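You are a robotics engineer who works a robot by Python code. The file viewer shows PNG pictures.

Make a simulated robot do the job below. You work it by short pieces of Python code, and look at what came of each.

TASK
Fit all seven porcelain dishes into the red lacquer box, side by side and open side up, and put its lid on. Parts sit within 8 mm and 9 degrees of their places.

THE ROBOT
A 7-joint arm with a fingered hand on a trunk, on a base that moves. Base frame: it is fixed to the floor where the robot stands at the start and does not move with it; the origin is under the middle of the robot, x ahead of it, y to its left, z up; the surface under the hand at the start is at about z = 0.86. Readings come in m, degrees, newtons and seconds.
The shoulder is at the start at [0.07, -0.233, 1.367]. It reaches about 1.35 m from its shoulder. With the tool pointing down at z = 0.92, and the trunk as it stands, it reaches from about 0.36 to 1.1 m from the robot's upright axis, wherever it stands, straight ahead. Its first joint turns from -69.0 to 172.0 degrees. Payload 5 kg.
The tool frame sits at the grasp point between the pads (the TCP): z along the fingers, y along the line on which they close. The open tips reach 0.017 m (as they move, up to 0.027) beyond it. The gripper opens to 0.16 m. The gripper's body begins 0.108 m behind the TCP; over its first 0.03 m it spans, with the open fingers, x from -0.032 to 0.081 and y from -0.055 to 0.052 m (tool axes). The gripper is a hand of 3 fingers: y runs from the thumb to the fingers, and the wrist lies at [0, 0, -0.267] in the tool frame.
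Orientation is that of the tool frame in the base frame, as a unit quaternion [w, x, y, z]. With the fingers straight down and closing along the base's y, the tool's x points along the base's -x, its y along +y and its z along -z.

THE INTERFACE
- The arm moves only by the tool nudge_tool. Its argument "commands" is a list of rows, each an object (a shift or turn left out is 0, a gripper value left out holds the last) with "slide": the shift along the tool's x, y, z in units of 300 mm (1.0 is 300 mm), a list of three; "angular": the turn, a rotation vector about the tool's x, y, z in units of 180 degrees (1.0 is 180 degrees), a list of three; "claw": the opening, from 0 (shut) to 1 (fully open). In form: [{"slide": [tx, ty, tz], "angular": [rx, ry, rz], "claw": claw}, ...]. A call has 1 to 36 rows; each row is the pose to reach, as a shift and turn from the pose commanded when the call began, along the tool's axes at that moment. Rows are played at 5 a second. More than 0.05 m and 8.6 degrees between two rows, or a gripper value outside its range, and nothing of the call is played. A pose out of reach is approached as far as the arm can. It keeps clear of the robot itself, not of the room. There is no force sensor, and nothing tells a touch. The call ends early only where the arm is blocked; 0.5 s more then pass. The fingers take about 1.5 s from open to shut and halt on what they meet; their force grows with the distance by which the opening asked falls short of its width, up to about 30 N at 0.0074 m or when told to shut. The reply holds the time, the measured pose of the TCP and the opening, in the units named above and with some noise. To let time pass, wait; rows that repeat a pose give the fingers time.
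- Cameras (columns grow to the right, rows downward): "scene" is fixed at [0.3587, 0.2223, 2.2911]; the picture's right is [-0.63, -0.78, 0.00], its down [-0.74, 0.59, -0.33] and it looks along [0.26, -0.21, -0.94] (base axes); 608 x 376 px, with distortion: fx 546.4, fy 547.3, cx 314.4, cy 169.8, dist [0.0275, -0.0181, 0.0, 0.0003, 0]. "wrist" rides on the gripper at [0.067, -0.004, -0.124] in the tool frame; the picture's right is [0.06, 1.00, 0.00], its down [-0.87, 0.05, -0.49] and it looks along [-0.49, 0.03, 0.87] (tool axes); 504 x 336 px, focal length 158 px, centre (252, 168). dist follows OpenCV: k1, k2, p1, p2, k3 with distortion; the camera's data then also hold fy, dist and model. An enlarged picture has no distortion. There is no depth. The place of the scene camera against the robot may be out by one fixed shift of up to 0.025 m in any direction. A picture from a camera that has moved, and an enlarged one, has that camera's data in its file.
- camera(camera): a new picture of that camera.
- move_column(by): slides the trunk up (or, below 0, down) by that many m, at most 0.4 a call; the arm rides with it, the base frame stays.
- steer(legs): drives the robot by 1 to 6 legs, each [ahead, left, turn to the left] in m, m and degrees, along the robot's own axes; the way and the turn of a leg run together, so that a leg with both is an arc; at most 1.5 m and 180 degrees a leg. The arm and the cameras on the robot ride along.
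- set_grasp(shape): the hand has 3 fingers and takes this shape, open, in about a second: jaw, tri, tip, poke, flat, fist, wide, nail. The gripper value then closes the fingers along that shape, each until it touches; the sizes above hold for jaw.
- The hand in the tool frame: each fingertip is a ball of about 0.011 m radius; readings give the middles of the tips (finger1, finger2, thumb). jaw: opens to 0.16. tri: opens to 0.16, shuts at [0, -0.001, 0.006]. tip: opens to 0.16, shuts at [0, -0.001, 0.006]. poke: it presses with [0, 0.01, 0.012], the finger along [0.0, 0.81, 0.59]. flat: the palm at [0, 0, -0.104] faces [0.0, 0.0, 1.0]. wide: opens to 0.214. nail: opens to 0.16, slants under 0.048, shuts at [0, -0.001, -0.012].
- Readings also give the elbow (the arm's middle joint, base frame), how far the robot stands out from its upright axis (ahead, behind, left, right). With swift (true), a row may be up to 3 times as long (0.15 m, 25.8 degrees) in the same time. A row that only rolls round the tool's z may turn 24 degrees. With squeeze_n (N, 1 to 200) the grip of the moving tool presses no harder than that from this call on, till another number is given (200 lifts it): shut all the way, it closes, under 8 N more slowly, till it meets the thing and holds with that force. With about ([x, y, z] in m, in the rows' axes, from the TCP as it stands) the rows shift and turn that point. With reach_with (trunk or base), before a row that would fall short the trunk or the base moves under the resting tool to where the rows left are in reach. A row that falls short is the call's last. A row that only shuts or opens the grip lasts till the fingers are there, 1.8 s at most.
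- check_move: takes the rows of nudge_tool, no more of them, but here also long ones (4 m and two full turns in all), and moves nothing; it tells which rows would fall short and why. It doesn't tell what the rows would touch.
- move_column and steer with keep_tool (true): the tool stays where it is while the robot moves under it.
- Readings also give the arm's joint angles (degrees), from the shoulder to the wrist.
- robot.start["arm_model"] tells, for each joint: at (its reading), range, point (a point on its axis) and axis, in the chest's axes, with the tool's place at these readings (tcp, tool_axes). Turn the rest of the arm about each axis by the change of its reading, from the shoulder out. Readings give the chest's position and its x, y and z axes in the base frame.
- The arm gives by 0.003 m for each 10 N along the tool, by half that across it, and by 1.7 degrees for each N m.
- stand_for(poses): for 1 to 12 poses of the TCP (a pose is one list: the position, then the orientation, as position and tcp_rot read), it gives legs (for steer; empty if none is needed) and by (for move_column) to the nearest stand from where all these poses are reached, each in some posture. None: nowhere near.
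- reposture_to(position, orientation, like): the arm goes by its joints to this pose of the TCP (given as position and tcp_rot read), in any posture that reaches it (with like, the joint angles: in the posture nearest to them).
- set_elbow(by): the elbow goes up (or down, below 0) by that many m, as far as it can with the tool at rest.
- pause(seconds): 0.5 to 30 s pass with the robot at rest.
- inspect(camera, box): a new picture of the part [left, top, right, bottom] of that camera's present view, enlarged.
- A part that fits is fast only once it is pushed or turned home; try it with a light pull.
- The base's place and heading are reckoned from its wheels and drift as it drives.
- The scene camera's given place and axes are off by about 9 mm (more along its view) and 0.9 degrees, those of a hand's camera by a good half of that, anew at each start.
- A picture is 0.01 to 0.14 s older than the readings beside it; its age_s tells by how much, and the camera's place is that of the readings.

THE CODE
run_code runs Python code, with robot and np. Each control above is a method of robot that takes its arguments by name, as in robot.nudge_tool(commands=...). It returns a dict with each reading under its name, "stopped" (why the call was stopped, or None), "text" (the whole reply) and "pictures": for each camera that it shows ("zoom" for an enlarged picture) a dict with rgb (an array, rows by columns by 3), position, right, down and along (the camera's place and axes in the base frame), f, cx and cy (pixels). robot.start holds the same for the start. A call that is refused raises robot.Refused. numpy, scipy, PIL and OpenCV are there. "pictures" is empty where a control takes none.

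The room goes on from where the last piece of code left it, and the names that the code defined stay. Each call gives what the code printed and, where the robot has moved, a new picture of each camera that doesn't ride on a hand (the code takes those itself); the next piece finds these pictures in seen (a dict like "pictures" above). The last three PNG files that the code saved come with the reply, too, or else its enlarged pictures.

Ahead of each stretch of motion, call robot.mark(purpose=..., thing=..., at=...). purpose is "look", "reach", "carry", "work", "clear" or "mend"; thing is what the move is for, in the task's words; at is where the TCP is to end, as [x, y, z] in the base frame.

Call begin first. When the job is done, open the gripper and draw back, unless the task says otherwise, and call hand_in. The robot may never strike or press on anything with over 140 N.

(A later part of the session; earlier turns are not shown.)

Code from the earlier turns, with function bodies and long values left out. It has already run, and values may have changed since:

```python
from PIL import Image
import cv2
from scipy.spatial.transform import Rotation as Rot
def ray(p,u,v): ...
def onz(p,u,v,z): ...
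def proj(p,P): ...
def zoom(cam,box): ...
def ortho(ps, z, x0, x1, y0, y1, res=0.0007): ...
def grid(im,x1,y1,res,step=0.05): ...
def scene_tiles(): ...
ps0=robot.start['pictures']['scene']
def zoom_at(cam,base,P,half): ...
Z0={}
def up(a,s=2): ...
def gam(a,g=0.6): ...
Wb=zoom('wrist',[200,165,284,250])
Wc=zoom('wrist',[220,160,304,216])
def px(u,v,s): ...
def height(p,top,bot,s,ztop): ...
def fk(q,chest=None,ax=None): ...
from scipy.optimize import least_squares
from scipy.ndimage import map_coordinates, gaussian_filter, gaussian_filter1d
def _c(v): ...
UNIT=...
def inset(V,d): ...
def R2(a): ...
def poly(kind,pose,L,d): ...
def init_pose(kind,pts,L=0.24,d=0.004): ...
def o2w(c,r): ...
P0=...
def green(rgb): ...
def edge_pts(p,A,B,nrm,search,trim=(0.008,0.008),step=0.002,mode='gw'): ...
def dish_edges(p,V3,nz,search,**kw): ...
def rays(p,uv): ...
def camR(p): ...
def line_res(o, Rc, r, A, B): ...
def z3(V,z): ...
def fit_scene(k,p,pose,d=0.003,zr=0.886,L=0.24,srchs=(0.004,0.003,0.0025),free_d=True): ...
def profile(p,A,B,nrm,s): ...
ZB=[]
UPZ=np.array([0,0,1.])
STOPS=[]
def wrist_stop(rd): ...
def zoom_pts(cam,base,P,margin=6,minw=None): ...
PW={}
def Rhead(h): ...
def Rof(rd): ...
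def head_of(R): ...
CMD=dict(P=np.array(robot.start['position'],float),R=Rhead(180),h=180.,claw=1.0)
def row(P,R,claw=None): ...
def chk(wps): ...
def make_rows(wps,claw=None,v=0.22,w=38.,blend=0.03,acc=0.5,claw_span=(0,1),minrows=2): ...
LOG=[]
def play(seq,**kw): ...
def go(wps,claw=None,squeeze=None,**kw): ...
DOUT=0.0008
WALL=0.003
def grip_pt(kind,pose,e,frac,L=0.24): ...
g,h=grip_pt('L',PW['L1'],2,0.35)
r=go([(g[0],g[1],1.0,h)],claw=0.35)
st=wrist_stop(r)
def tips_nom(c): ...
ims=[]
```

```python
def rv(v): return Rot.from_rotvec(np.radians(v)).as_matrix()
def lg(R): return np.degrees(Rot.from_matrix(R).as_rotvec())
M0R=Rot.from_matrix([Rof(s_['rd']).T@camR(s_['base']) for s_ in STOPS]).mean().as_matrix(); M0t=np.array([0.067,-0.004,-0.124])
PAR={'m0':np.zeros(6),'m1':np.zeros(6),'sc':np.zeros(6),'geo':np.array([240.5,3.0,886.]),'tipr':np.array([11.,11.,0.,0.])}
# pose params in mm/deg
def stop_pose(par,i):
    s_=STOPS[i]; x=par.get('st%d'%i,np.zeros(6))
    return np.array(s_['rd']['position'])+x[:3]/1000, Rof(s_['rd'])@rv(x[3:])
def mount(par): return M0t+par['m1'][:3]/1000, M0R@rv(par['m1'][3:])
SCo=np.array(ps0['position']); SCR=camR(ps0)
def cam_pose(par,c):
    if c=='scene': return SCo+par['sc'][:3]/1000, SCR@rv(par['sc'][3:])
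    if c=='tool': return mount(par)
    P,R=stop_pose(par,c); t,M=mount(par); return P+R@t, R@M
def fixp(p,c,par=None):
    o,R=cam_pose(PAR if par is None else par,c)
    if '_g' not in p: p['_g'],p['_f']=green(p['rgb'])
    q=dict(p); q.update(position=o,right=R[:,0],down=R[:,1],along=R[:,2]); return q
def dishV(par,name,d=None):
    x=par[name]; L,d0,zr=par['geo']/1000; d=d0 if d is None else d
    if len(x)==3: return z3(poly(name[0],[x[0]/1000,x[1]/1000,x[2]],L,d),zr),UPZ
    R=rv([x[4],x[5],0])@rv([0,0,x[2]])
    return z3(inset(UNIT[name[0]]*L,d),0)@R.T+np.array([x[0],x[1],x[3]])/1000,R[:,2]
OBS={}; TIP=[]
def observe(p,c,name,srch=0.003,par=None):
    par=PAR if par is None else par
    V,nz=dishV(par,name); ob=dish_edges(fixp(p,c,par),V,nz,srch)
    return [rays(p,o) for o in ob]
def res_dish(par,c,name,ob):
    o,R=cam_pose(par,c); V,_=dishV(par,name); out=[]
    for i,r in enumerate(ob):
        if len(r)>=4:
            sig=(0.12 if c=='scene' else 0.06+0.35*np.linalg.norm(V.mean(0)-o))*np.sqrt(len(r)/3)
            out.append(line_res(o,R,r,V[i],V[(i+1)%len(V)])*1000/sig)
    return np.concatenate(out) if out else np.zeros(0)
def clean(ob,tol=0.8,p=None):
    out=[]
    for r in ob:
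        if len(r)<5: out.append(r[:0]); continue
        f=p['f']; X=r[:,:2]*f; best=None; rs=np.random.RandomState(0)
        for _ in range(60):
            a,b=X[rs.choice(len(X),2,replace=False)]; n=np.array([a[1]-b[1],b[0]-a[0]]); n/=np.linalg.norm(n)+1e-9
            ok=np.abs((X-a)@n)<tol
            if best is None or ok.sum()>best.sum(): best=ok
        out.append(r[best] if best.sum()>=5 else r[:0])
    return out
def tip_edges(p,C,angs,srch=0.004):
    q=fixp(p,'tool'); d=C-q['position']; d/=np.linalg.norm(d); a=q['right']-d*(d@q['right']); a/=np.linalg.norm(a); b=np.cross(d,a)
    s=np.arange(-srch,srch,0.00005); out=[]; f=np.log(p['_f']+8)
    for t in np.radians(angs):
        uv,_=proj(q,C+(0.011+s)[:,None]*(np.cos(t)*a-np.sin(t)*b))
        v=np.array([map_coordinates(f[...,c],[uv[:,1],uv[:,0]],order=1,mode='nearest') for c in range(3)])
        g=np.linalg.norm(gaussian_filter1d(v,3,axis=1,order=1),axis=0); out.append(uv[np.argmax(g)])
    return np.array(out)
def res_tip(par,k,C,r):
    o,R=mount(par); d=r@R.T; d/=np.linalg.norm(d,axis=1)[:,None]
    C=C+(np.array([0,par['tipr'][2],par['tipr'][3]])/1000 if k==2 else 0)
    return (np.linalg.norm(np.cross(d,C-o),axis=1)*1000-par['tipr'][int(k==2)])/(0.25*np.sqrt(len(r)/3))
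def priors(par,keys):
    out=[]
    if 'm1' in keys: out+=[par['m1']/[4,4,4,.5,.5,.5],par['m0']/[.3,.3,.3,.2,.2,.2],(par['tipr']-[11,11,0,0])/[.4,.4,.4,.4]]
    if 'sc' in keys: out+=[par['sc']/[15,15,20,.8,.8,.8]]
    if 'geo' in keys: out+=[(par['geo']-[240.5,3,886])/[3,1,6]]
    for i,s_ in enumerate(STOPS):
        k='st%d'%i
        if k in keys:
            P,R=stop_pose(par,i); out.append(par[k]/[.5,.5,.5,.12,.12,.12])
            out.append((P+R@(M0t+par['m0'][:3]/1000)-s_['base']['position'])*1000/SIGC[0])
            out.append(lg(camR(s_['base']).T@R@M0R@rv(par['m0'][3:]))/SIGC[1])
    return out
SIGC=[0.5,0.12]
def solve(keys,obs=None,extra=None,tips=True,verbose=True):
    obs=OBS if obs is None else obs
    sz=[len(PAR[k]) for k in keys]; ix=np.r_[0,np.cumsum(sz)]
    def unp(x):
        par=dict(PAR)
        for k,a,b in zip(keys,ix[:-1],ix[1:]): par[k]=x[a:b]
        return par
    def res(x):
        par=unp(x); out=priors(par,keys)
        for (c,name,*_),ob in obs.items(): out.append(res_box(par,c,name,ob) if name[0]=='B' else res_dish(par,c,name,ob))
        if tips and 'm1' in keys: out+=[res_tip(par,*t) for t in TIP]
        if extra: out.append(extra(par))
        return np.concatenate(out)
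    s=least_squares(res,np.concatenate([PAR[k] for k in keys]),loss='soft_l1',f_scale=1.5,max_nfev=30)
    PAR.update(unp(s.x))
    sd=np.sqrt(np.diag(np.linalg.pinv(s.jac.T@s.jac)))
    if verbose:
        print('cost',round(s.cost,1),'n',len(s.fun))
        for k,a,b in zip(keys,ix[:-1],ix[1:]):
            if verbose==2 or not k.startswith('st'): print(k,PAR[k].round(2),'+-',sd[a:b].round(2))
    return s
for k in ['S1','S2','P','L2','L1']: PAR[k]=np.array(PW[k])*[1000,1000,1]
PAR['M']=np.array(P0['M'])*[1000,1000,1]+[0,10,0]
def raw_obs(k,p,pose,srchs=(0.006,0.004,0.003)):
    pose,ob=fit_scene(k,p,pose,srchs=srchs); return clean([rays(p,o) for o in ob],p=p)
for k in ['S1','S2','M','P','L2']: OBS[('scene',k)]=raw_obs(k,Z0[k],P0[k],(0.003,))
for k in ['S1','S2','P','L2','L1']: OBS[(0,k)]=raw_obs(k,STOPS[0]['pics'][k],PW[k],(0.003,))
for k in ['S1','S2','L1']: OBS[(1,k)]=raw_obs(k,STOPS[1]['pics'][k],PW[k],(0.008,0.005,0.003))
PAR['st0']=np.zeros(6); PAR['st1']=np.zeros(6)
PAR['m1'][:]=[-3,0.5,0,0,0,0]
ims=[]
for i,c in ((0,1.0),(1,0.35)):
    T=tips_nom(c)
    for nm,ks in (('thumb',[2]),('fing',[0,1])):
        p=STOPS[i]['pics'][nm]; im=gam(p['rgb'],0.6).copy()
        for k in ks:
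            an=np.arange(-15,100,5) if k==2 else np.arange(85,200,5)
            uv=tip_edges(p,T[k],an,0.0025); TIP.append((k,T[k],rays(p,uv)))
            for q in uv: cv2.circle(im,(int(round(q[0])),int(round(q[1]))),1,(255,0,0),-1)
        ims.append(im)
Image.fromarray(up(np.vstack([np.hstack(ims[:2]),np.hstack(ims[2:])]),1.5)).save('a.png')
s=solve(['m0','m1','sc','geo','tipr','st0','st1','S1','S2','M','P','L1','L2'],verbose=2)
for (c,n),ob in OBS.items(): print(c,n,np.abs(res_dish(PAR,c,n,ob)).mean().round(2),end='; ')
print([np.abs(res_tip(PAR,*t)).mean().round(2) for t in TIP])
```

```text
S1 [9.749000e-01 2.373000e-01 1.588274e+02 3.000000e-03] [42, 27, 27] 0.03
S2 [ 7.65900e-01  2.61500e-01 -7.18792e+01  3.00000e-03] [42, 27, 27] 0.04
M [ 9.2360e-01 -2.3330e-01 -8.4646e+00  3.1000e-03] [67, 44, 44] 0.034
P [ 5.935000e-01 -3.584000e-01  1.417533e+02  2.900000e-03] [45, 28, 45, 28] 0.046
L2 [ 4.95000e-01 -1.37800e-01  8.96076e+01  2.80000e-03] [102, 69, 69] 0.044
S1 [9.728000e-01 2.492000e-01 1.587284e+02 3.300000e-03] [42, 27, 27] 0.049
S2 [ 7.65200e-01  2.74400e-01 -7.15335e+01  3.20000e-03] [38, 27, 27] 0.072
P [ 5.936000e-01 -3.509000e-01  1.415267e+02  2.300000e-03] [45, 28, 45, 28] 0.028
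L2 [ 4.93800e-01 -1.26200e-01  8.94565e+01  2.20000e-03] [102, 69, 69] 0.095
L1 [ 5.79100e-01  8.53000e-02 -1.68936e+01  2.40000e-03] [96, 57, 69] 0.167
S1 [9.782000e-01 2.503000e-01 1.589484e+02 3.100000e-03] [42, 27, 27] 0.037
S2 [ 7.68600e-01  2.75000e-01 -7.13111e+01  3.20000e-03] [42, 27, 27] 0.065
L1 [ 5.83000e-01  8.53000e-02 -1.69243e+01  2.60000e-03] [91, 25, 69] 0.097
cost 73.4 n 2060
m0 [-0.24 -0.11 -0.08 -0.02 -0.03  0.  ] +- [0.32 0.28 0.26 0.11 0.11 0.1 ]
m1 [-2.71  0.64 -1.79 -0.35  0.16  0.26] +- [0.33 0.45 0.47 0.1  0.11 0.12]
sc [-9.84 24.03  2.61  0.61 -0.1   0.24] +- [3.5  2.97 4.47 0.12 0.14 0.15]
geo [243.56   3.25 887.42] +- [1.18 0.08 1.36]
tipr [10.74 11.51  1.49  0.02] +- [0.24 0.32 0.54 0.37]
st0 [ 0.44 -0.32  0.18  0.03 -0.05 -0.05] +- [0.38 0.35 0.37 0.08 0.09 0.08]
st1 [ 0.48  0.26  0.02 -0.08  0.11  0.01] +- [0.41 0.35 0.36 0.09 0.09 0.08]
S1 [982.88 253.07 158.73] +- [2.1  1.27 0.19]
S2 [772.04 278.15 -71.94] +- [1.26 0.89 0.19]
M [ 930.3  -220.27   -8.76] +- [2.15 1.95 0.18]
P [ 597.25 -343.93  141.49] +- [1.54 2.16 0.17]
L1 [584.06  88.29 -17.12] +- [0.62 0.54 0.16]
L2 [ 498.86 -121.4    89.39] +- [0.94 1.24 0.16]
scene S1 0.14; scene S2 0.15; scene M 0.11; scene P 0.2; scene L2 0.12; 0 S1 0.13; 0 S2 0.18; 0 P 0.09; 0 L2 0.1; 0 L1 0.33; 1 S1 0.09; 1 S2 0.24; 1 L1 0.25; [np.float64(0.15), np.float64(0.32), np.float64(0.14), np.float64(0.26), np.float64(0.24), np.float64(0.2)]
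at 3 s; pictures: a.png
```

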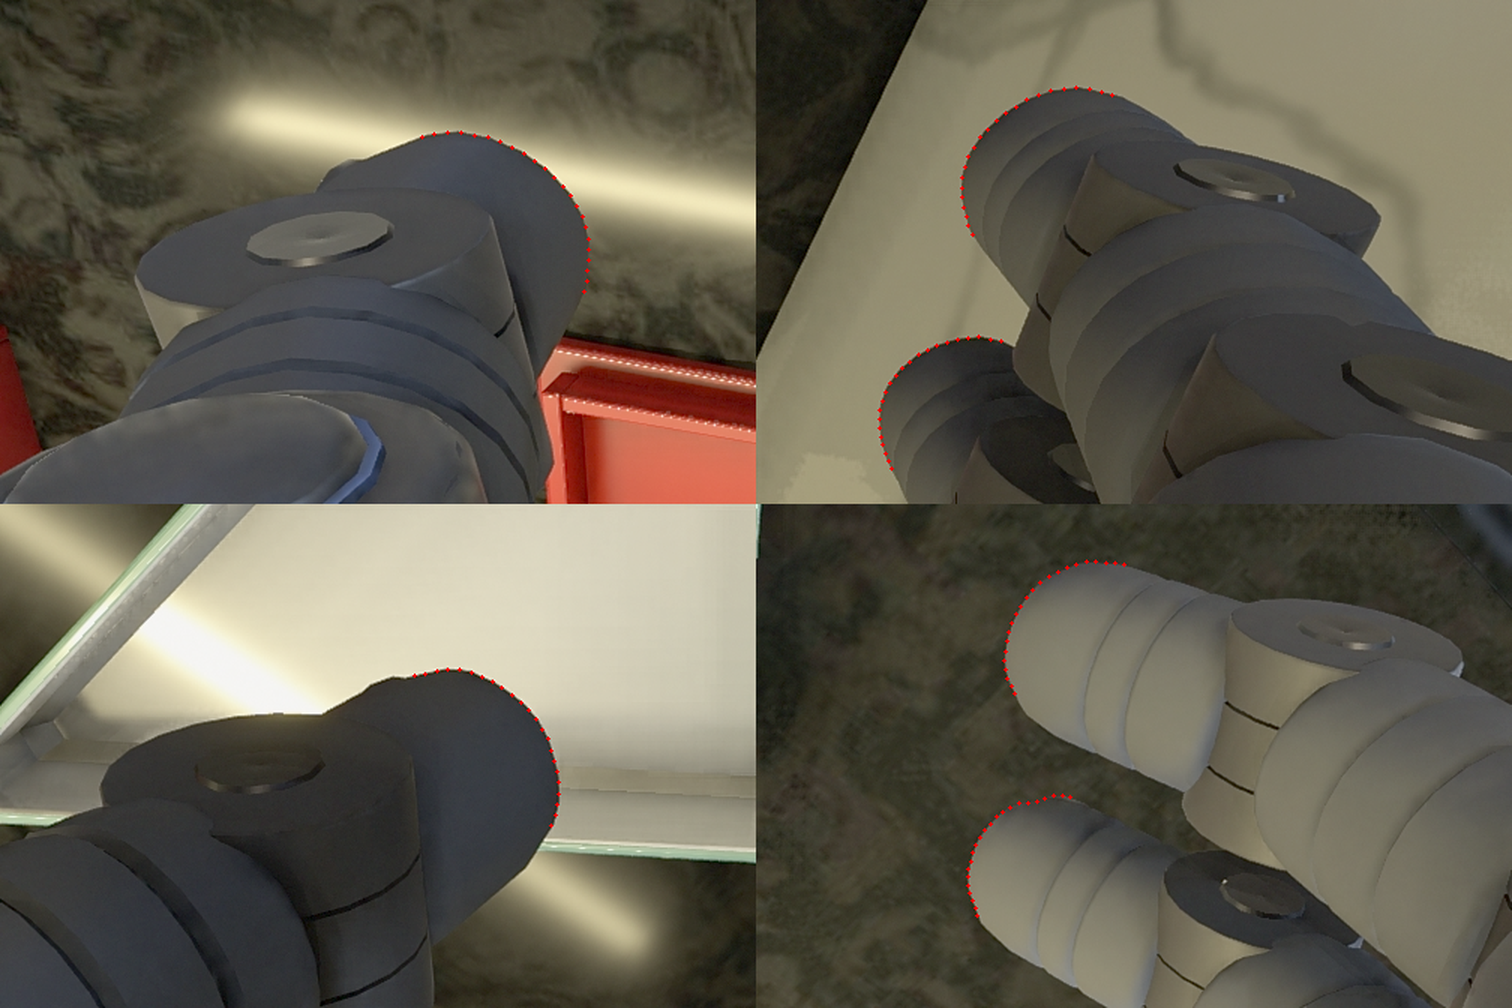

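```python
def grip_of(name,e,frac):
    V,_=dishV(PAR,name,PAR['geo'][1]/1000-0.0007); A,B=V[e],V[(e+1)%len(V)]
    return A+(B-A)*frac, np.degrees(np.arctan2(B[1]-A[1],B[0]-A[0]))%360
def add_stop(r,names,srchs=(0.004,0.002)):
    st=wrist_stop(r); i=st['id']; PAR['st%d'%i]=np.zeros(6); st['cmd']=dict(CMD)
    for k in names: look(i,k,srchs[0])
    return i
def look(i,k,srch=0.003,margin=8):
    st=STOPS[i]; V,_=dishV(PAR,k,0.001)
    b=fixp(st['base'],i)
    Vd=np.concatenate([np.linspace(V[j],V[(j+1)%len(V)],20) for j in range(len(V))]); uv,Z=proj(b,Vd)
    ok=(Z>0.03)&(uv[:,0]>0)&(uv[:,0]<504)&(uv[:,1]>0)&(uv[:,1]<300)
    if ok.sum()<5: print(k,'not in view'); return
    p=zoom_pts('wrist',b,Vd[ok],margin=margin); st['pics'][k]=p
    ob=clean(observe(p,i,k,srch),p=p); OBS[(i,k)]=ob; print(i,k,[len(o) for o in ob],'f',p['f'])
g,h=grip_of('L1',2,0.35); print(g,h)
r=go([(g[0]+0.001,g[1],0.918,h)],claw=0.14)
i=add_stop(r,['L1'])
Image.fromarray(up(STOPS[i]['base']['rgb'],3)).save('a.png')
s=solve(['m0','m1','sc','geo','tipr','st0','st1','st2','S1','S2','M','P','L1','L2'],verbose=2)
print(grip_of('L1',2,0.35))
for s_ in STOPS:
    Rt=Rof(s_['rd']); print(Rt.T@(np.array(s_['base']['position'])-s_['rd']['position']), lg(M0R.T@Rt.T@camR(s_['base'])).round(2))
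```

```text
[0.55630345 0.13566481 0.8874238 ] 207.88494958269376
t 4.3 n 5 stopped None pos [0.5554, 0.136, 0.9184] err mm [-1.9  0.3  0.4] rot err [-0.08  0.33 -0.24] w 0.0252 j [101.3, 4.2, -114.0, 113.8, -64.5, 1.3, 79.4]
2 L1 [95, 9, 66] f 265.0
cost 91.3 n 2242
m0 [-0.3  -0.31 -0.14 -0.03 -0.04  0.02] +- [0.32 0.33 0.28 0.09 0.1  0.09]
m1 [-2.8   0.55 -1.69 -0.34  0.22  0.26] +- [0.32 0.45 0.46 0.09 0.11 0.12]
sc [-8.79 22.81 -6.37  0.62 -0.12  0.2 ] +- [3.44 2.93 3.32 0.12 0.14 0.15]
geo [241.45   3.22 890.32] +- [0.91 0.08 0.95]
tipr [10.71 11.46  1.63  0.03] +- [0.24 0.32 0.54 0.37]
st0 [ 0.51 -0.65  0.06  0.08 -0.06 -0.06] +- [0.35 0.36 0.37 0.08 0.08 0.07]
st1 [ 0.68  0.34  0.72 -0.06  0.06  0.01] +- [0.35 0.31 0.36 0.08 0.08 0.07]
st2 [ 0.28 -0.1  -0.26 -0.15  0.06 -0.01] +- [0.35 0.31 0.44 0.12 0.1  0.08]
S1 [978.92 252.28 158.76] +- [1.55 1.2  0.19]
S2 [769.81 277.01 -71.9 ] +- [0.94 0.81 0.19]
M [ 927.08 -217.13   -8.72] +- [1.72 1.54 0.17]
P [ 596.9  -339.95  141.53] +- [1.44 1.55 0.16]
L1 [583.55  88.64 -17.07] +- [0.5  0.48 0.15]
L2 [ 499.18 -119.35   89.43] +- [0.87 0.92 0.16]
(array([0.55600094, 0.13559279, 0.89032131]), np.float64(207.92528433690336))
[ 0.0662577  -0.00421887 -0.12437656] [ 0.03 -0.14 -0.02]
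[ 0.06513467 -0.00500461 -0.12425312] [-0.03  0.14  0.02]
[ 0.06612963 -0.00613031 -0.1251263 ] [-0.03  0.05  0.06]
at 4 s; pictures: scene, a.png
```

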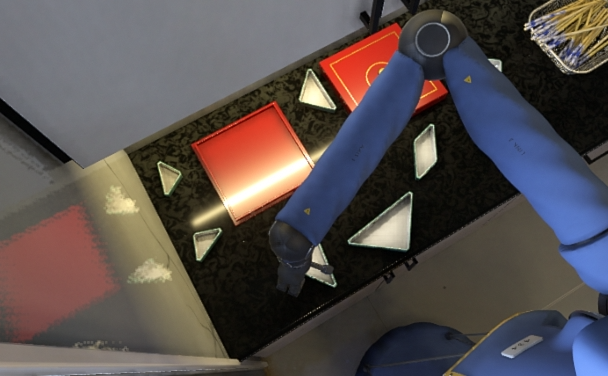

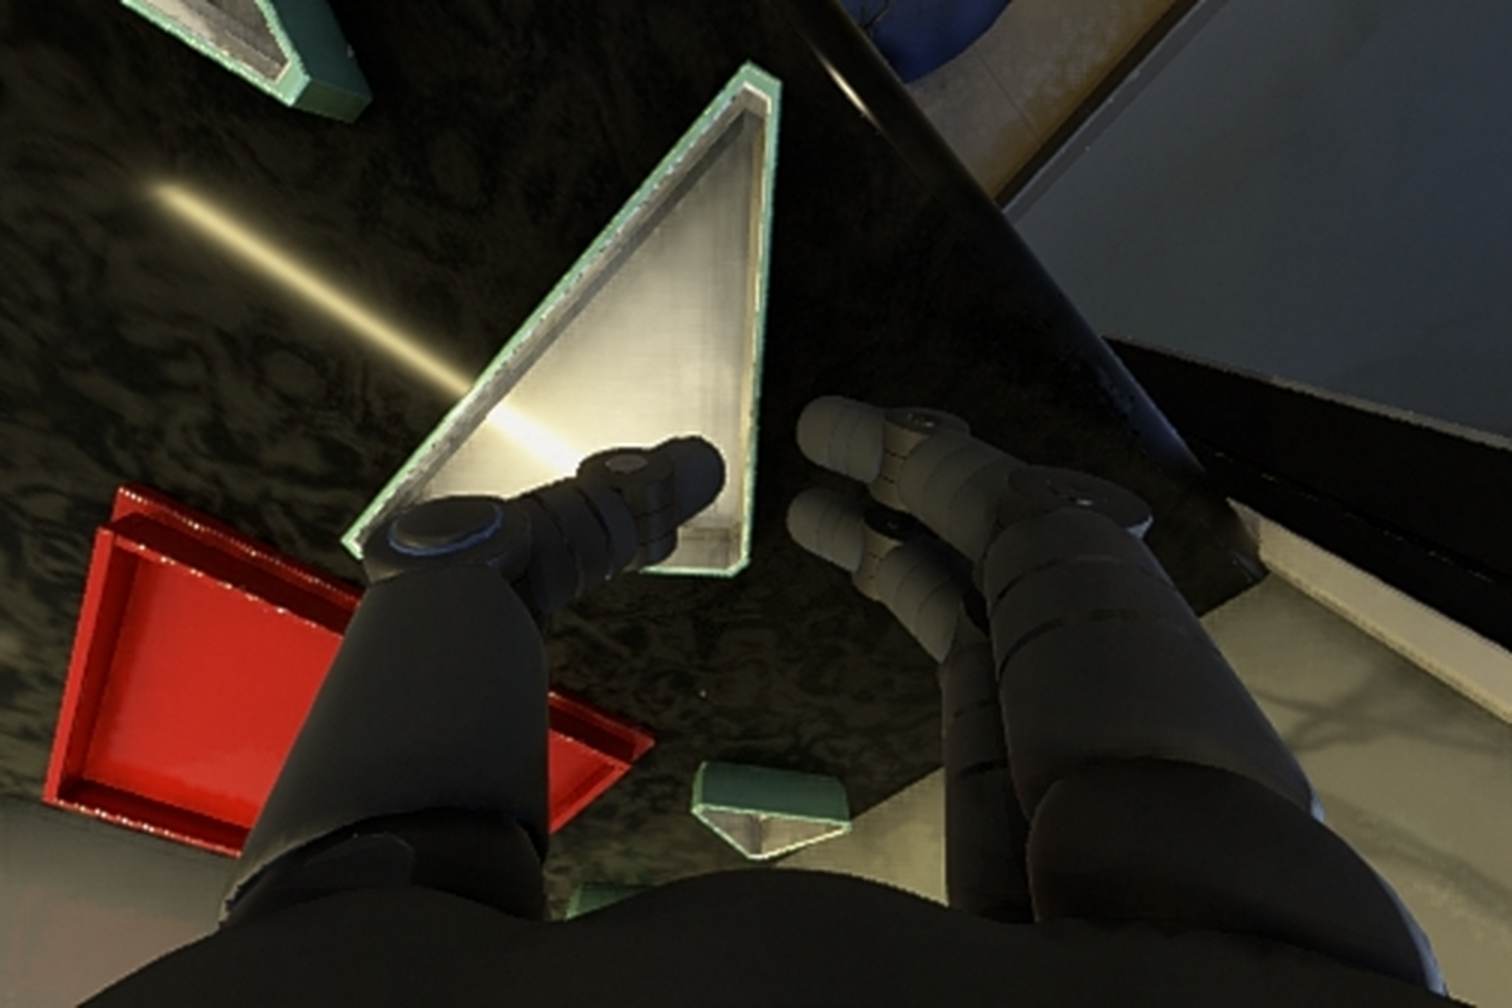

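```python
def bias(i):
    P,R=stop_pose(PAR,i); c=STOPS[i]['cmd']
    return P-c['P'], (head_of(R)-c['h']+180)%360-180
def grip(claw,**kw):
    return play([(np.array([*CMD['P'],CMD['h']]),claw)],**kw)
b,bh=bias(2); print(b,bh)
g,h=grip_of('L1',2,0.35)
T=np.array([g[0],g[1],g[2]-0.008+0.0055])-b
seq=make_rows([(*T,h-bh)],acc=0.25)
seq+=[(seq[-1][0],0.0)]
r=play(seq); print(r['fingertips'])
st=wrist_stop(r); i=st['id']; PAR['st%d'%i]=np.zeros(6); st['cmd']=dict(CMD)
Image.fromarray(up(st['base']['rgb'],3)).save('a.png')
```

```text
[-0.001624    0.0002357   0.00013873] 0.25828054106571585
t 6.8 n 5 stopped None pos [0.5558, 0.1362, 0.8864] err mm [-1.8  0.8 -1.3] rot err [-0.14  0.08 -0.1 ] w 0.0012 j [98.8, 3.8, -115.5, 112.6, -63.7, -1.3, 78.7]
[[0.0146, 0.0086, 0.0055], [-0.0157, 0.0092, 0.0047], [-0.0005, -0.0108, 0.0039]]
at 7 s; pictures: scene, a.png
```

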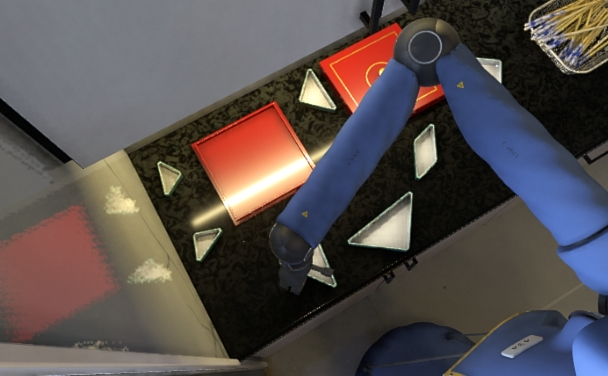

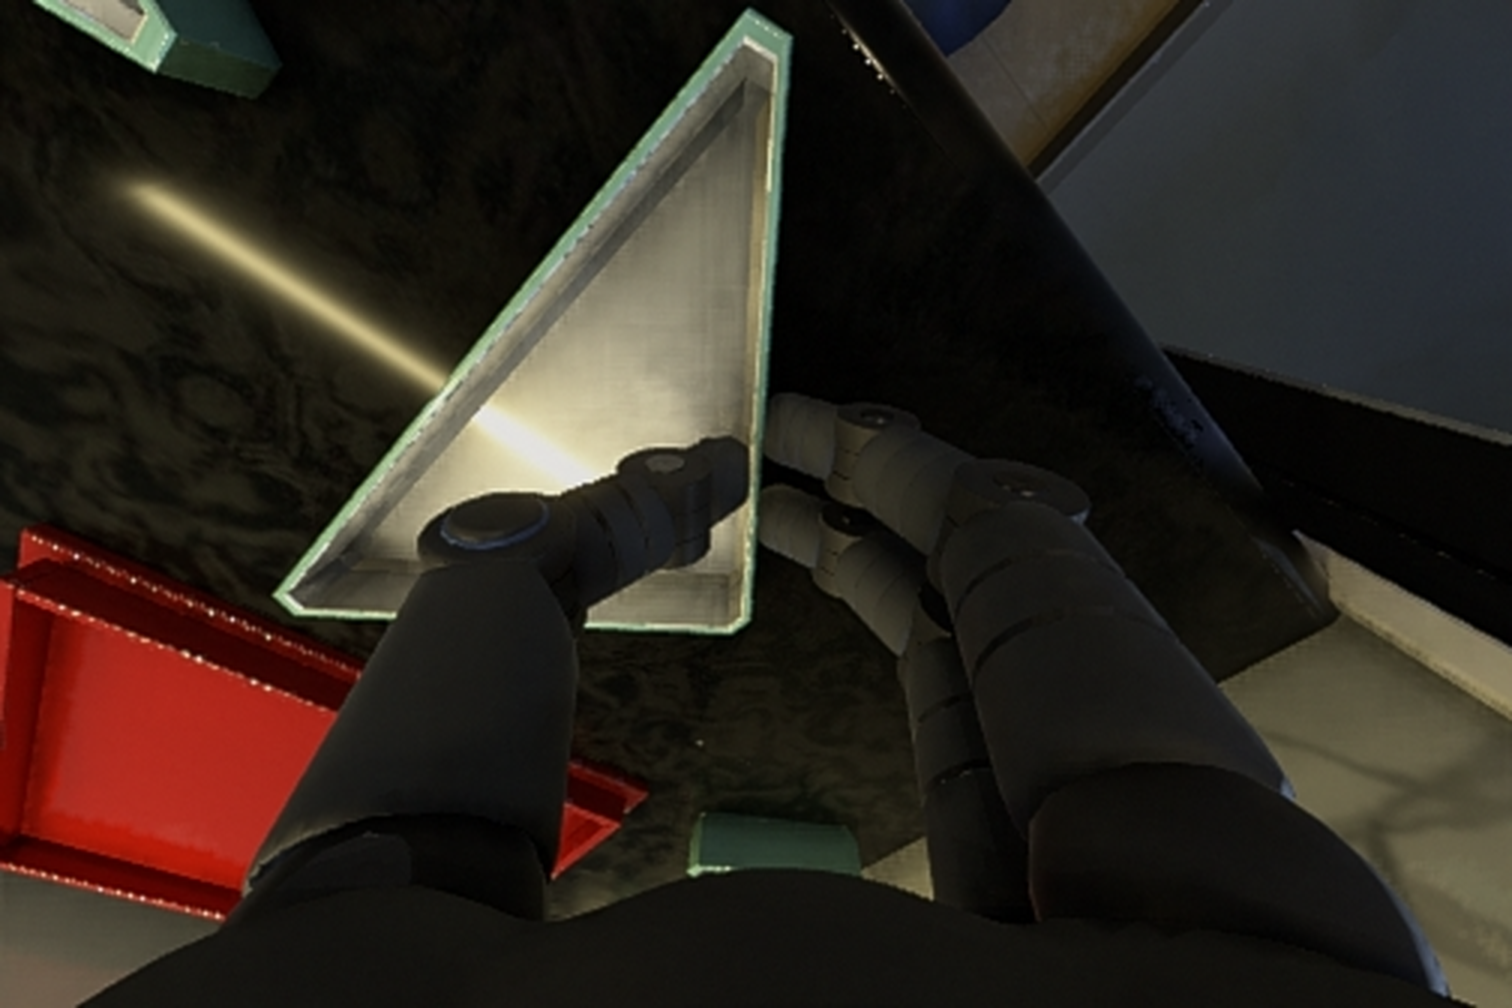

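```python
# box: B=[x,y,theta]; bgeo=[Lb, tw, Lp, zw, zp, zt]
def boxV(par,name,typ):
    Lb,tw,Lp,zw,zp,zt=par['bgeo']/1000; x=par[name]
    hf,z={'ti':(Lb/2,zw),'to':(Lb/2+tw,zw),'pt':(Lp/2,zp),'pb':(Lp/2,zt),'fi':(Lb/2,zp)}[typ]
    V=np.array([(-1,-1),(1,-1),(1,1),(-1,1)])*hf
    return z3(V@R2(x[2]).T+x[:2]/1000,z)
def tcorr(p,P,z0,z1):  # point measured in raw scene camera at z0 -> calibrated at z1
    uv,_=proj(p,np.array([*P,z0])); q=fixp(p,'scene'); return onz(q,*uv,z1)
c=[tcorr(ZB[0],(1.0078,0.1229),.878,.882),tcorr(ZB[1],(0.9715,-0.1171),.878,.882),tcorr(ZB[2],(0.7674,0.1592),.878,.882)]
print(np.round(c,4)); cc=(c[1]+c[2])/2
PAR['B']=np.array([cc[0]*1000,cc[1]*1000,np.degrees(np.arctan2(*(c[0]-c[2])[1::-1]))]); 
PAR['bgeo']=np.array([244.,5.,270.,882.,868.,862.]); print(PAR['B'])
def draw_box(p,c,name='B',s=2,g=0.7,types=('ti','to','pt','pb','fi'),obs=None):
    q=fixp(p,c); im=gam(up(p['rgb'],s),g).copy()
    col={'ti':(0,255,0),'to':(0,255,255),'pt':(255,255,0),'pb':(255,0,255),'fi':(80,80,255)}
    for t in types:
        V=boxV(PAR,name,t)
        for j in range(4):
            uv,Z=proj(q,np.linspace(V[j],V[(j+1)%4],60))
            for a,z in zip(uv,Z):
                if z>0.02 and abs(a).max()<5000: cv2.circle(im,(int((a[0]+.5)*s),int((a[1]+.5)*s)),1,col[t],-1)
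    if obs:
        for k,r in obs.items():
            for a in r: cv2.circle(im,(int((a[0]*p['f']+p['cx']+.5)*s),int((a[1]*p['f']+p['cy']+.5)*s)),2,(255,255,255),-1)
    return im
sb=fixp(ps0,'scene')
ZBall=zoom_pts('scene',sb,boxV(PAR,'B','pt'),margin=3); print(ZBall['f'])
Image.fromarray(draw_box(ZBall,'scene',s=2.6)).save('a.png')
pb=zoom('wrist',[0,165,130,252]); STOPS[3]['pics']['B']=pb
Image.fromarray(draw_box(pb,3,s=3)).save('b.png')
Image.fromarray(draw_box(Wb,0,s=3)).save('c.png')
```

```text
[[ 1.012   0.1381  0.882 ]
 [ 0.9754 -0.1014  0.882 ]
 [ 0.7714  0.1751  0.882 ]]
[873.42711867  36.82050095  -8.74243687]
1569.6
at 7 s; pictures: a.png, b.png, c.png
```

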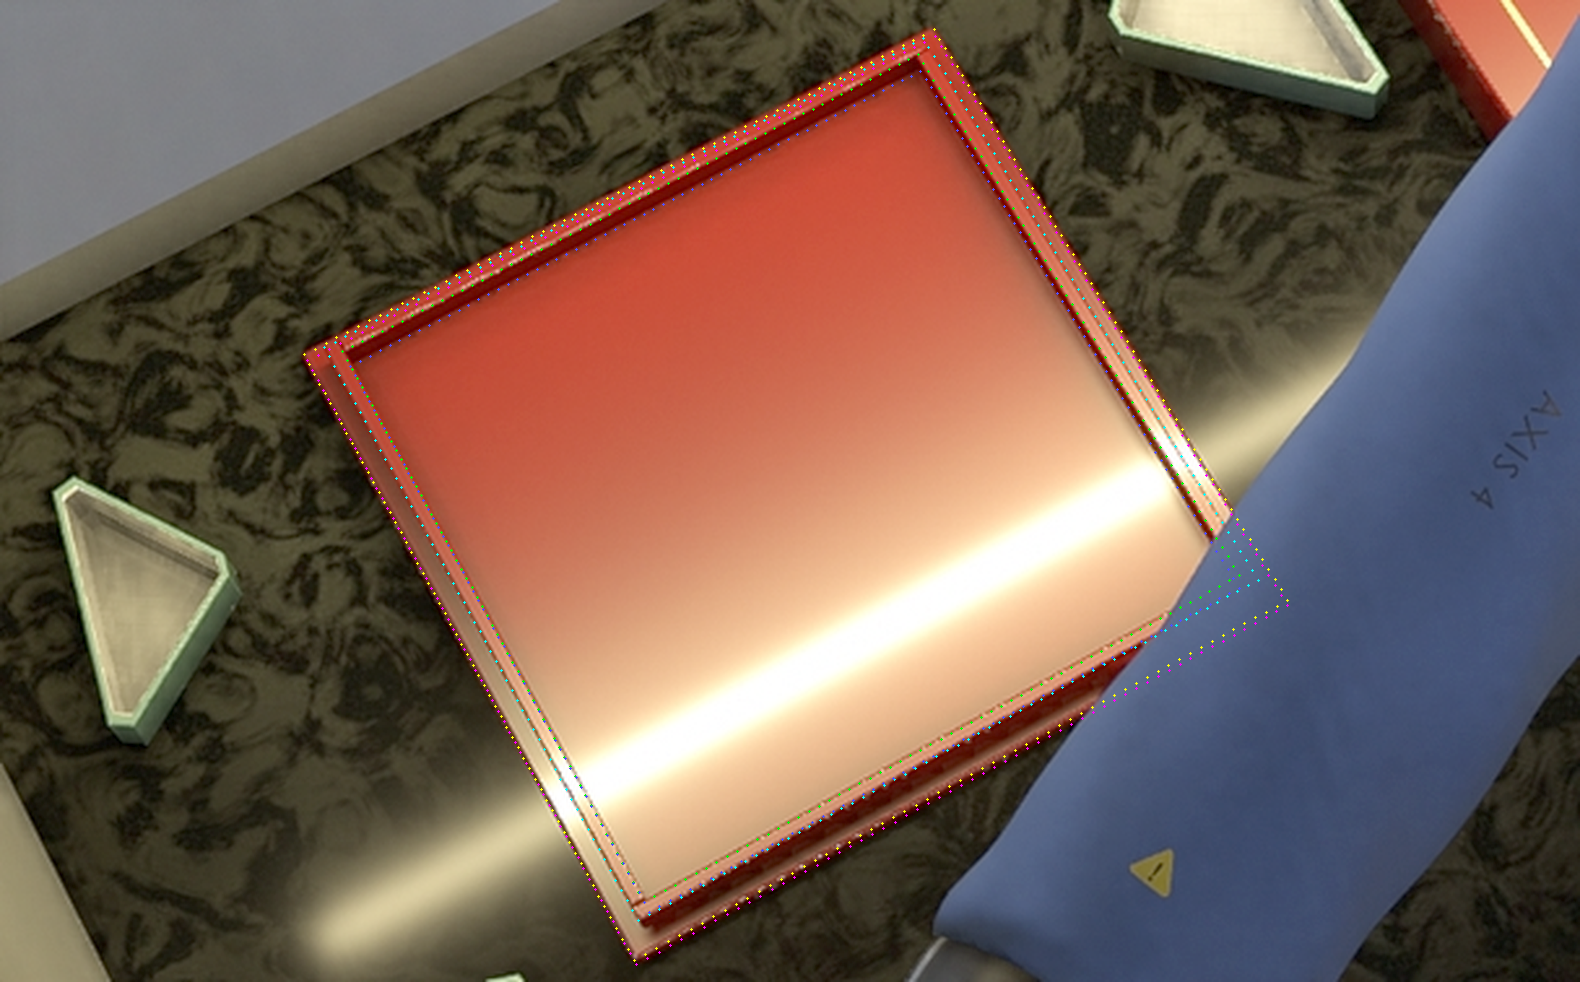

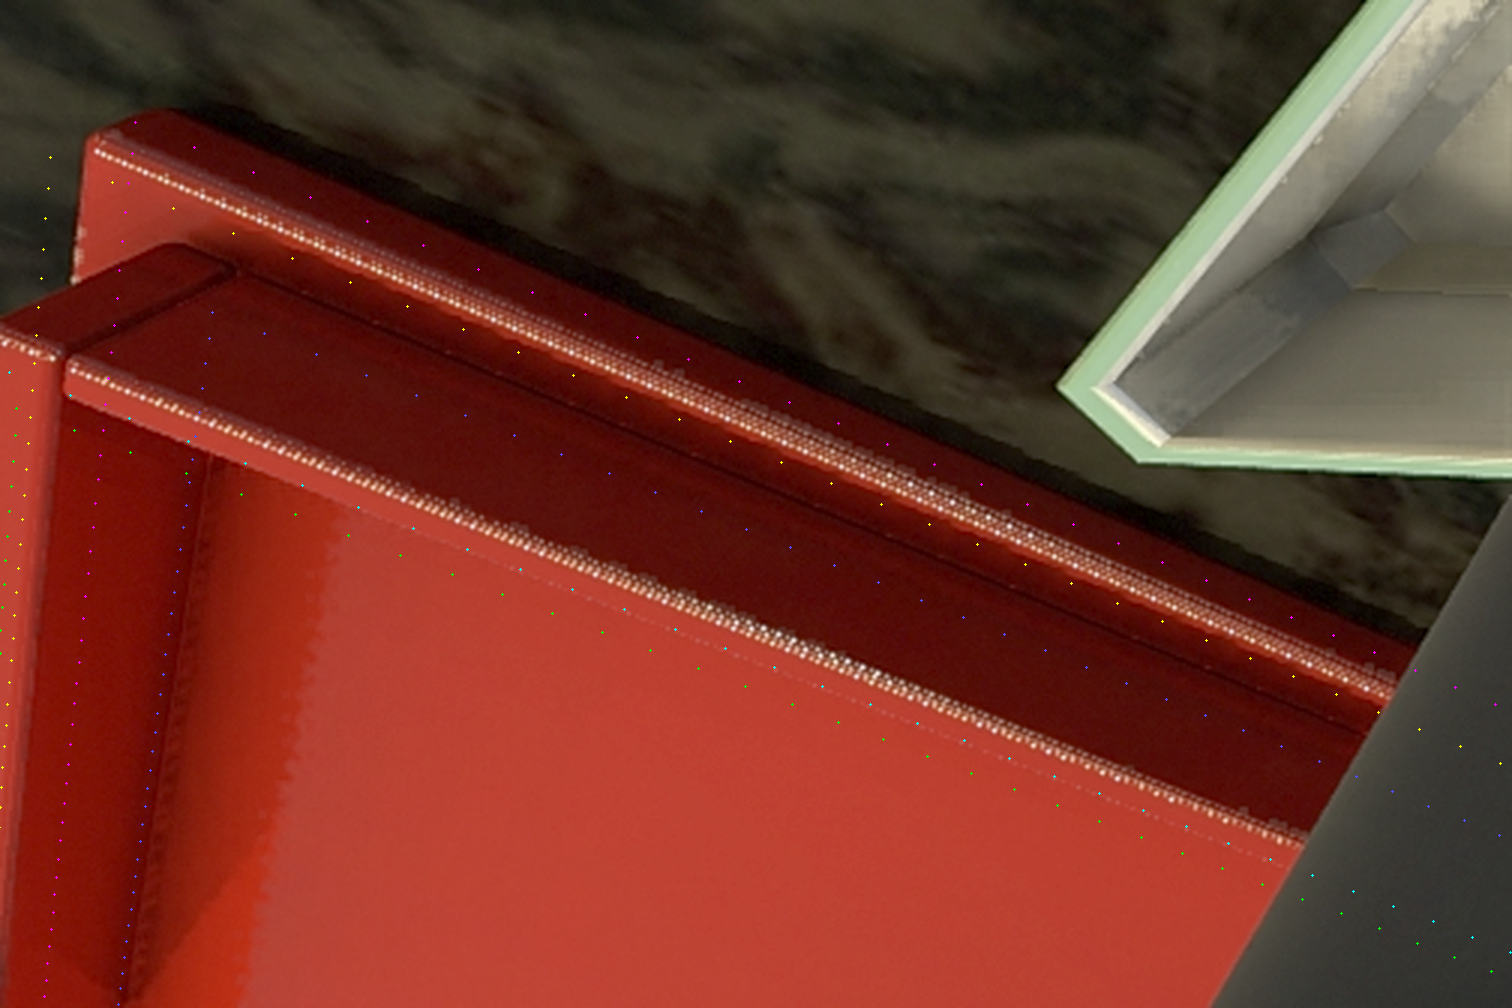

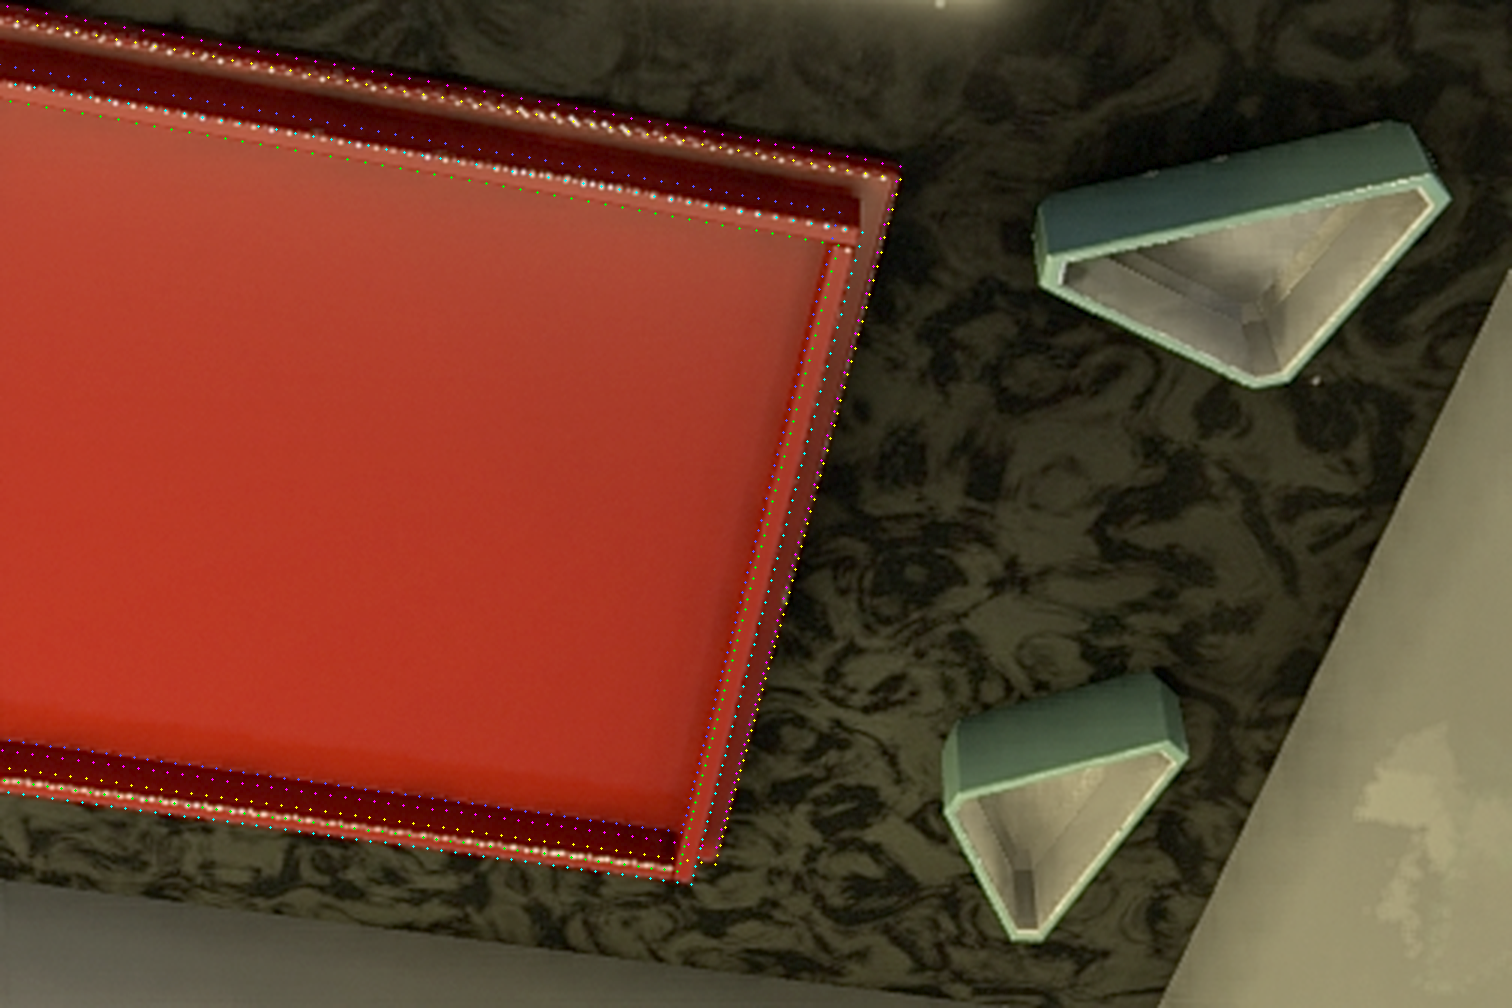

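```python
RR={'ti':0.0007,'to':0.0007,'pt':0.0015,'pb':0.0015,'fi':0.0}
def box_line(par,name,typ,j):
    V=boxV(par,name,typ); A,B=V[j],V[(j+1)%4]; e=(B-A)/np.linalg.norm(B-A); n=np.cross(UPZ,e)  # inward
    r=RR[typ]; off={'ti':-n-UPZ,'to':n-UPZ,'pt':n-UPZ,'pb':n+UPZ,'fi':0*n}[typ]*r
    return A+off,B+off,n,r
def box_obs(p,c,name='B',srch=0.002,kinds=('sil','in','out'),mask=None):
    q=fixp(p,c); o=q['position']; f=p['_f']; h,w=f.shape[:2]
    red=(f[...,0]-f[...,1])/(f[...,0]+f[...,1]+20); out={}
    for j in range(4):
        A,B,n,_=box_line(PAR,name,'pb',j); e=np.cross(n,UPZ)
        ang=lambda t:(lambda X:np.arctan2(-(X-o)@n,o[2]-X[2]))(boxV(PAR,name,t)[j])   # outward-positive angle
        todo=[]
        if 'sil' in kinds: todo.append((max(('pb','pt','to'),key=ang),'sil'))
        if 'in' in kinds and ang('ti')>0.15: todo.append(('ti','in'))
        if 'out' in kinds and ang('to')<-0.15: todo.append(('to','out'))
        for typ,kd in todo:
            A,B,n,r=box_line(PAR,name,typ,j); pts=[]
            s=np.arange(-srch,srch+1e-9,0.0001)
            for t in np.linspace(0.05,0.95,75):
                C=A+(B-A)*t; m=np.cross(e,C-o); m/=np.linalg.norm(m); m*=np.sign(m@n)
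                uv,Z=proj(q,C+((-r if kd=='sil' else 0)+s)[:,None]*m)
                if Z.min()<0.02 or uv.min()<2 or uv[:,0].max()>w-3 or uv[:,1].max()>h-3: continue
                rd=map_coordinates(red,[uv[:,1],uv[:,0]],order=1); Rr=map_coordinates(f[...,0],[uv[:,1],uv[:,0]],order=1)
                Gg=map_coordinates(f[...,1],[uv[:,1],uv[:,0]],order=1)
                if kd=='sil':
                    if rd[0]>0.12 or rd.max()<0.25: continue
                    v=Rr-Gg; i0=int(np.argmax(rd>0.2)); lvl=(v[i0:i0+8].max()+v[0])/2; i=int(np.argmax(v>lvl))
                    if i<2 or i>len(s)-4: continue
                else:
                    if np.median(rd)<0.15 or min(rd[0],rd[-1])<0.08: continue
                    g=gaussian_filter1d(np.log(Rr+10),2,order=1,mode='nearest')*(-1 if kd=='in' else 1); i=int(np.argmax(g))
                    if g[i]<0.008 or i<2 or i>len(s)-3: continue
                pts.append(uv[i])
            rr=clean([rays(p,np.array(pts).reshape(-1,2))],tol=1.0,p=p)[0]
            if len(rr)>=6: out[(typ,j,kd)]=rr
    return out
def res_box(par,c,name,ob,raw=False):
    o,R=cam_pose(par,c); out=[]
    for (typ,j,kd),r in ob.items():
        A,B,n,rad=box_line(par,name,typ,j); d=r@R.T; e=(B-A)/np.linalg.norm(B-A); m=np.cross(d,e); m/=np.linalg.norm(m,axis=1)[:,None]; m*=np.sign(m@n)[:,None]
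        dist=m@(A-o)   # + when the ray passes outside of the axis
        if kd=='sil': dist=dist-rad
        elif kd in('in','out'):
            dist=dist-rad*(m@((n+UPZ)/2**.5 if kd=='in' else (-n+UPZ)/2**.5))*-1
        if raw: out.append((typ,j,kd,len(r),round(float(np.median(dist)*1000),2))); continue
        out.append(dist*1000/((0.3 if kd=='sil' else 0.4)*np.sqrt(len(r)/2)))
    if raw: return out
    return np.concatenate(out) if out else np.zeros(0)
PAR['bgeo']=np.array([243.,5.,269.,878.5,864.5,858.5]); PAR['B']+=[1.2,-0.5,0]
pb2=zoom('wrist',[0,165,250,335]); pb3=zoom('wrist',[160,235,244,300])
BP=[('scene',ZBall),(0,Wb),(0,Wc),(3,pb),(3,pb2),(3,pb3)]
# in-hand state of L1 right after the pinch (still on the counter)
PAR['L1g']=PAR['L1'].copy(); look(3,'L1g',0.003); look(3,'L2',0.003)
def bprior(par): return (par['bgeo']-[243,5,269,878.5,864.5,858.5])/[3,0.5,3,4,4,4]
def bprior2(par): return np.r_[bprior(par),(par['bgeo'][3]-par['bgeo'][4]-14.2)/0.5]
KEYS=['m0','m1','sc','geo','tipr','S1','S2','M','P','L1','L2','L1g','B','bgeo','st0','st1','st2','st3']
SIGC[:]=[0.7,0.1]
for srch in (0.003,0.002):
    for n_,(c,p) in enumerate(BP): OBS[(c,'B',n_)]=box_obs(p,c,srch=srch)
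    s=solve(KEYS,extra=bprior2,verbose=(srch==0.002)*2)
for n_,(c,p) in enumerate(BP): print(c,res_box(PAR,c,'B',OBS[(c,'B',n_)],raw=True))
Image.fromarray(draw_box(ZBall,'scene',s=2.6,obs=OBS[('scene','B',0)])).save('a.png')
Image.fromarray(draw_box(pb,3,s=3,obs=OBS[(3,'B',3)])).save('b.png')
```

```text
3 L1g [96, 29, 63] f 241.6
3 L2 [0, 0, 0] f 946.4
cost 168.0 n 3402
m0 [-0.21 -0.36 -0.26 -0.03  0.   -0.  ] +- [0.3  0.35 0.31 0.08 0.08 0.08]
m1 [-2.97  0.79 -1.89 -0.24  0.11  0.24] +- [0.3  0.43 0.45 0.08 0.1  0.12]
sc [-6.88 25.57 -7.13  0.63  0.03  0.19] +- [3.16 2.73 2.9  0.11 0.13 0.14]
geo [241.79   3.28 890.4 ] +- [0.79 0.07 0.75]
tipr [ 1.077e+01  1.149e+01  1.500e+00 -1.000e-02] +- [0.24 0.32 0.53 0.37]
S1 [977.79 251.73 158.74] +- [1.29 1.15 0.19]
S2 [769.05 276.54 -71.91] +- [0.8  0.76 0.19]
M [ 926.15 -217.44   -8.73] +- [1.54 1.37 0.17]
P [ 596.23 -340.29  141.49] +- [1.4  1.31 0.16]
L1 [583.04  88.52 -17.11] +- [0.45 0.46 0.15]
L2 [ 498.62 -119.55   89.41] +- [0.84 0.82 0.16]
L1g [584.02  88.73 -17.43] +- [0.58 0.54 0.16]
B [873.32  35.76  -8.54] +- [1.12 0.93 0.16]
bgeo [241.66   7.28 273.33 881.12 866.44 860.76] +- [0.74 0.25 0.73 0.84 1.02 0.93]
st0 [ 0.35 -0.54 -0.16  0.02 -0.1  -0.07] +- [0.33 0.35 0.41 0.07 0.08 0.07]
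st1 [ 0.26  0.52  0.8  -0.09  0.03  0.01] +- [0.3  0.31 0.36 0.08 0.07 0.07]
st2 [-0.1  -0.02 -0.33 -0.1   0.05 -0.  ] +- [0.31 0.3  0.35 0.1  0.09 0.07]
st3 [ 0.8  -0.62  0.48  0.07  0.1  -0.02] +- [0.47 0.43 0.39 0.08 0.08 0.08]
scene [('pt', 0, 'sil', 30, -0.0), ('ti', 0, 'in', 64, 0.04), ('ti', 1, 'in', 75, 0.02), ('pt', 2, 'sil', 49, 0.36), ('pb', 3, 'sil', 46, 0.32), ('to', 3, 'out', 63, -0.31)]
0 [('to', 1, 'sil', 8, 0.33), ('ti', 1, 'in', 65, -0.67), ('pt', 2, 'sil', 74, 0.01), ('pb', 3, 'sil', 58, 0.26), ('to', 3, 'out', 62, -0.02)]
0 [('pt', 2, 'sil', 43, -0.37), ('pb', 3, 'sil', 27, -0.43), ('to', 3, 'out', 25, -0.22)]
3 [('pb', 3, 'sil', 26, -0.3), ('to', 3, 'out', 21, 0.09)]
3 [('to', 1, 'sil', 35, 0.47), ('ti', 1, 'in', 36, -0.3), ('to', 2, 'sil', 21, 0.3), ('ti', 2, 'in', 15, 0.05), ('pb', 3, 'sil', 32, 0.25), ('to', 3, 'out', 40, 0.36)]
3 [('to', 2, 'sil', 20, -0.4), ('ti', 2, 'in', 12, 0.36), ('to', 3, 'out', 6, 0.23)]
at 7 s; pictures: a.png, b.png
```

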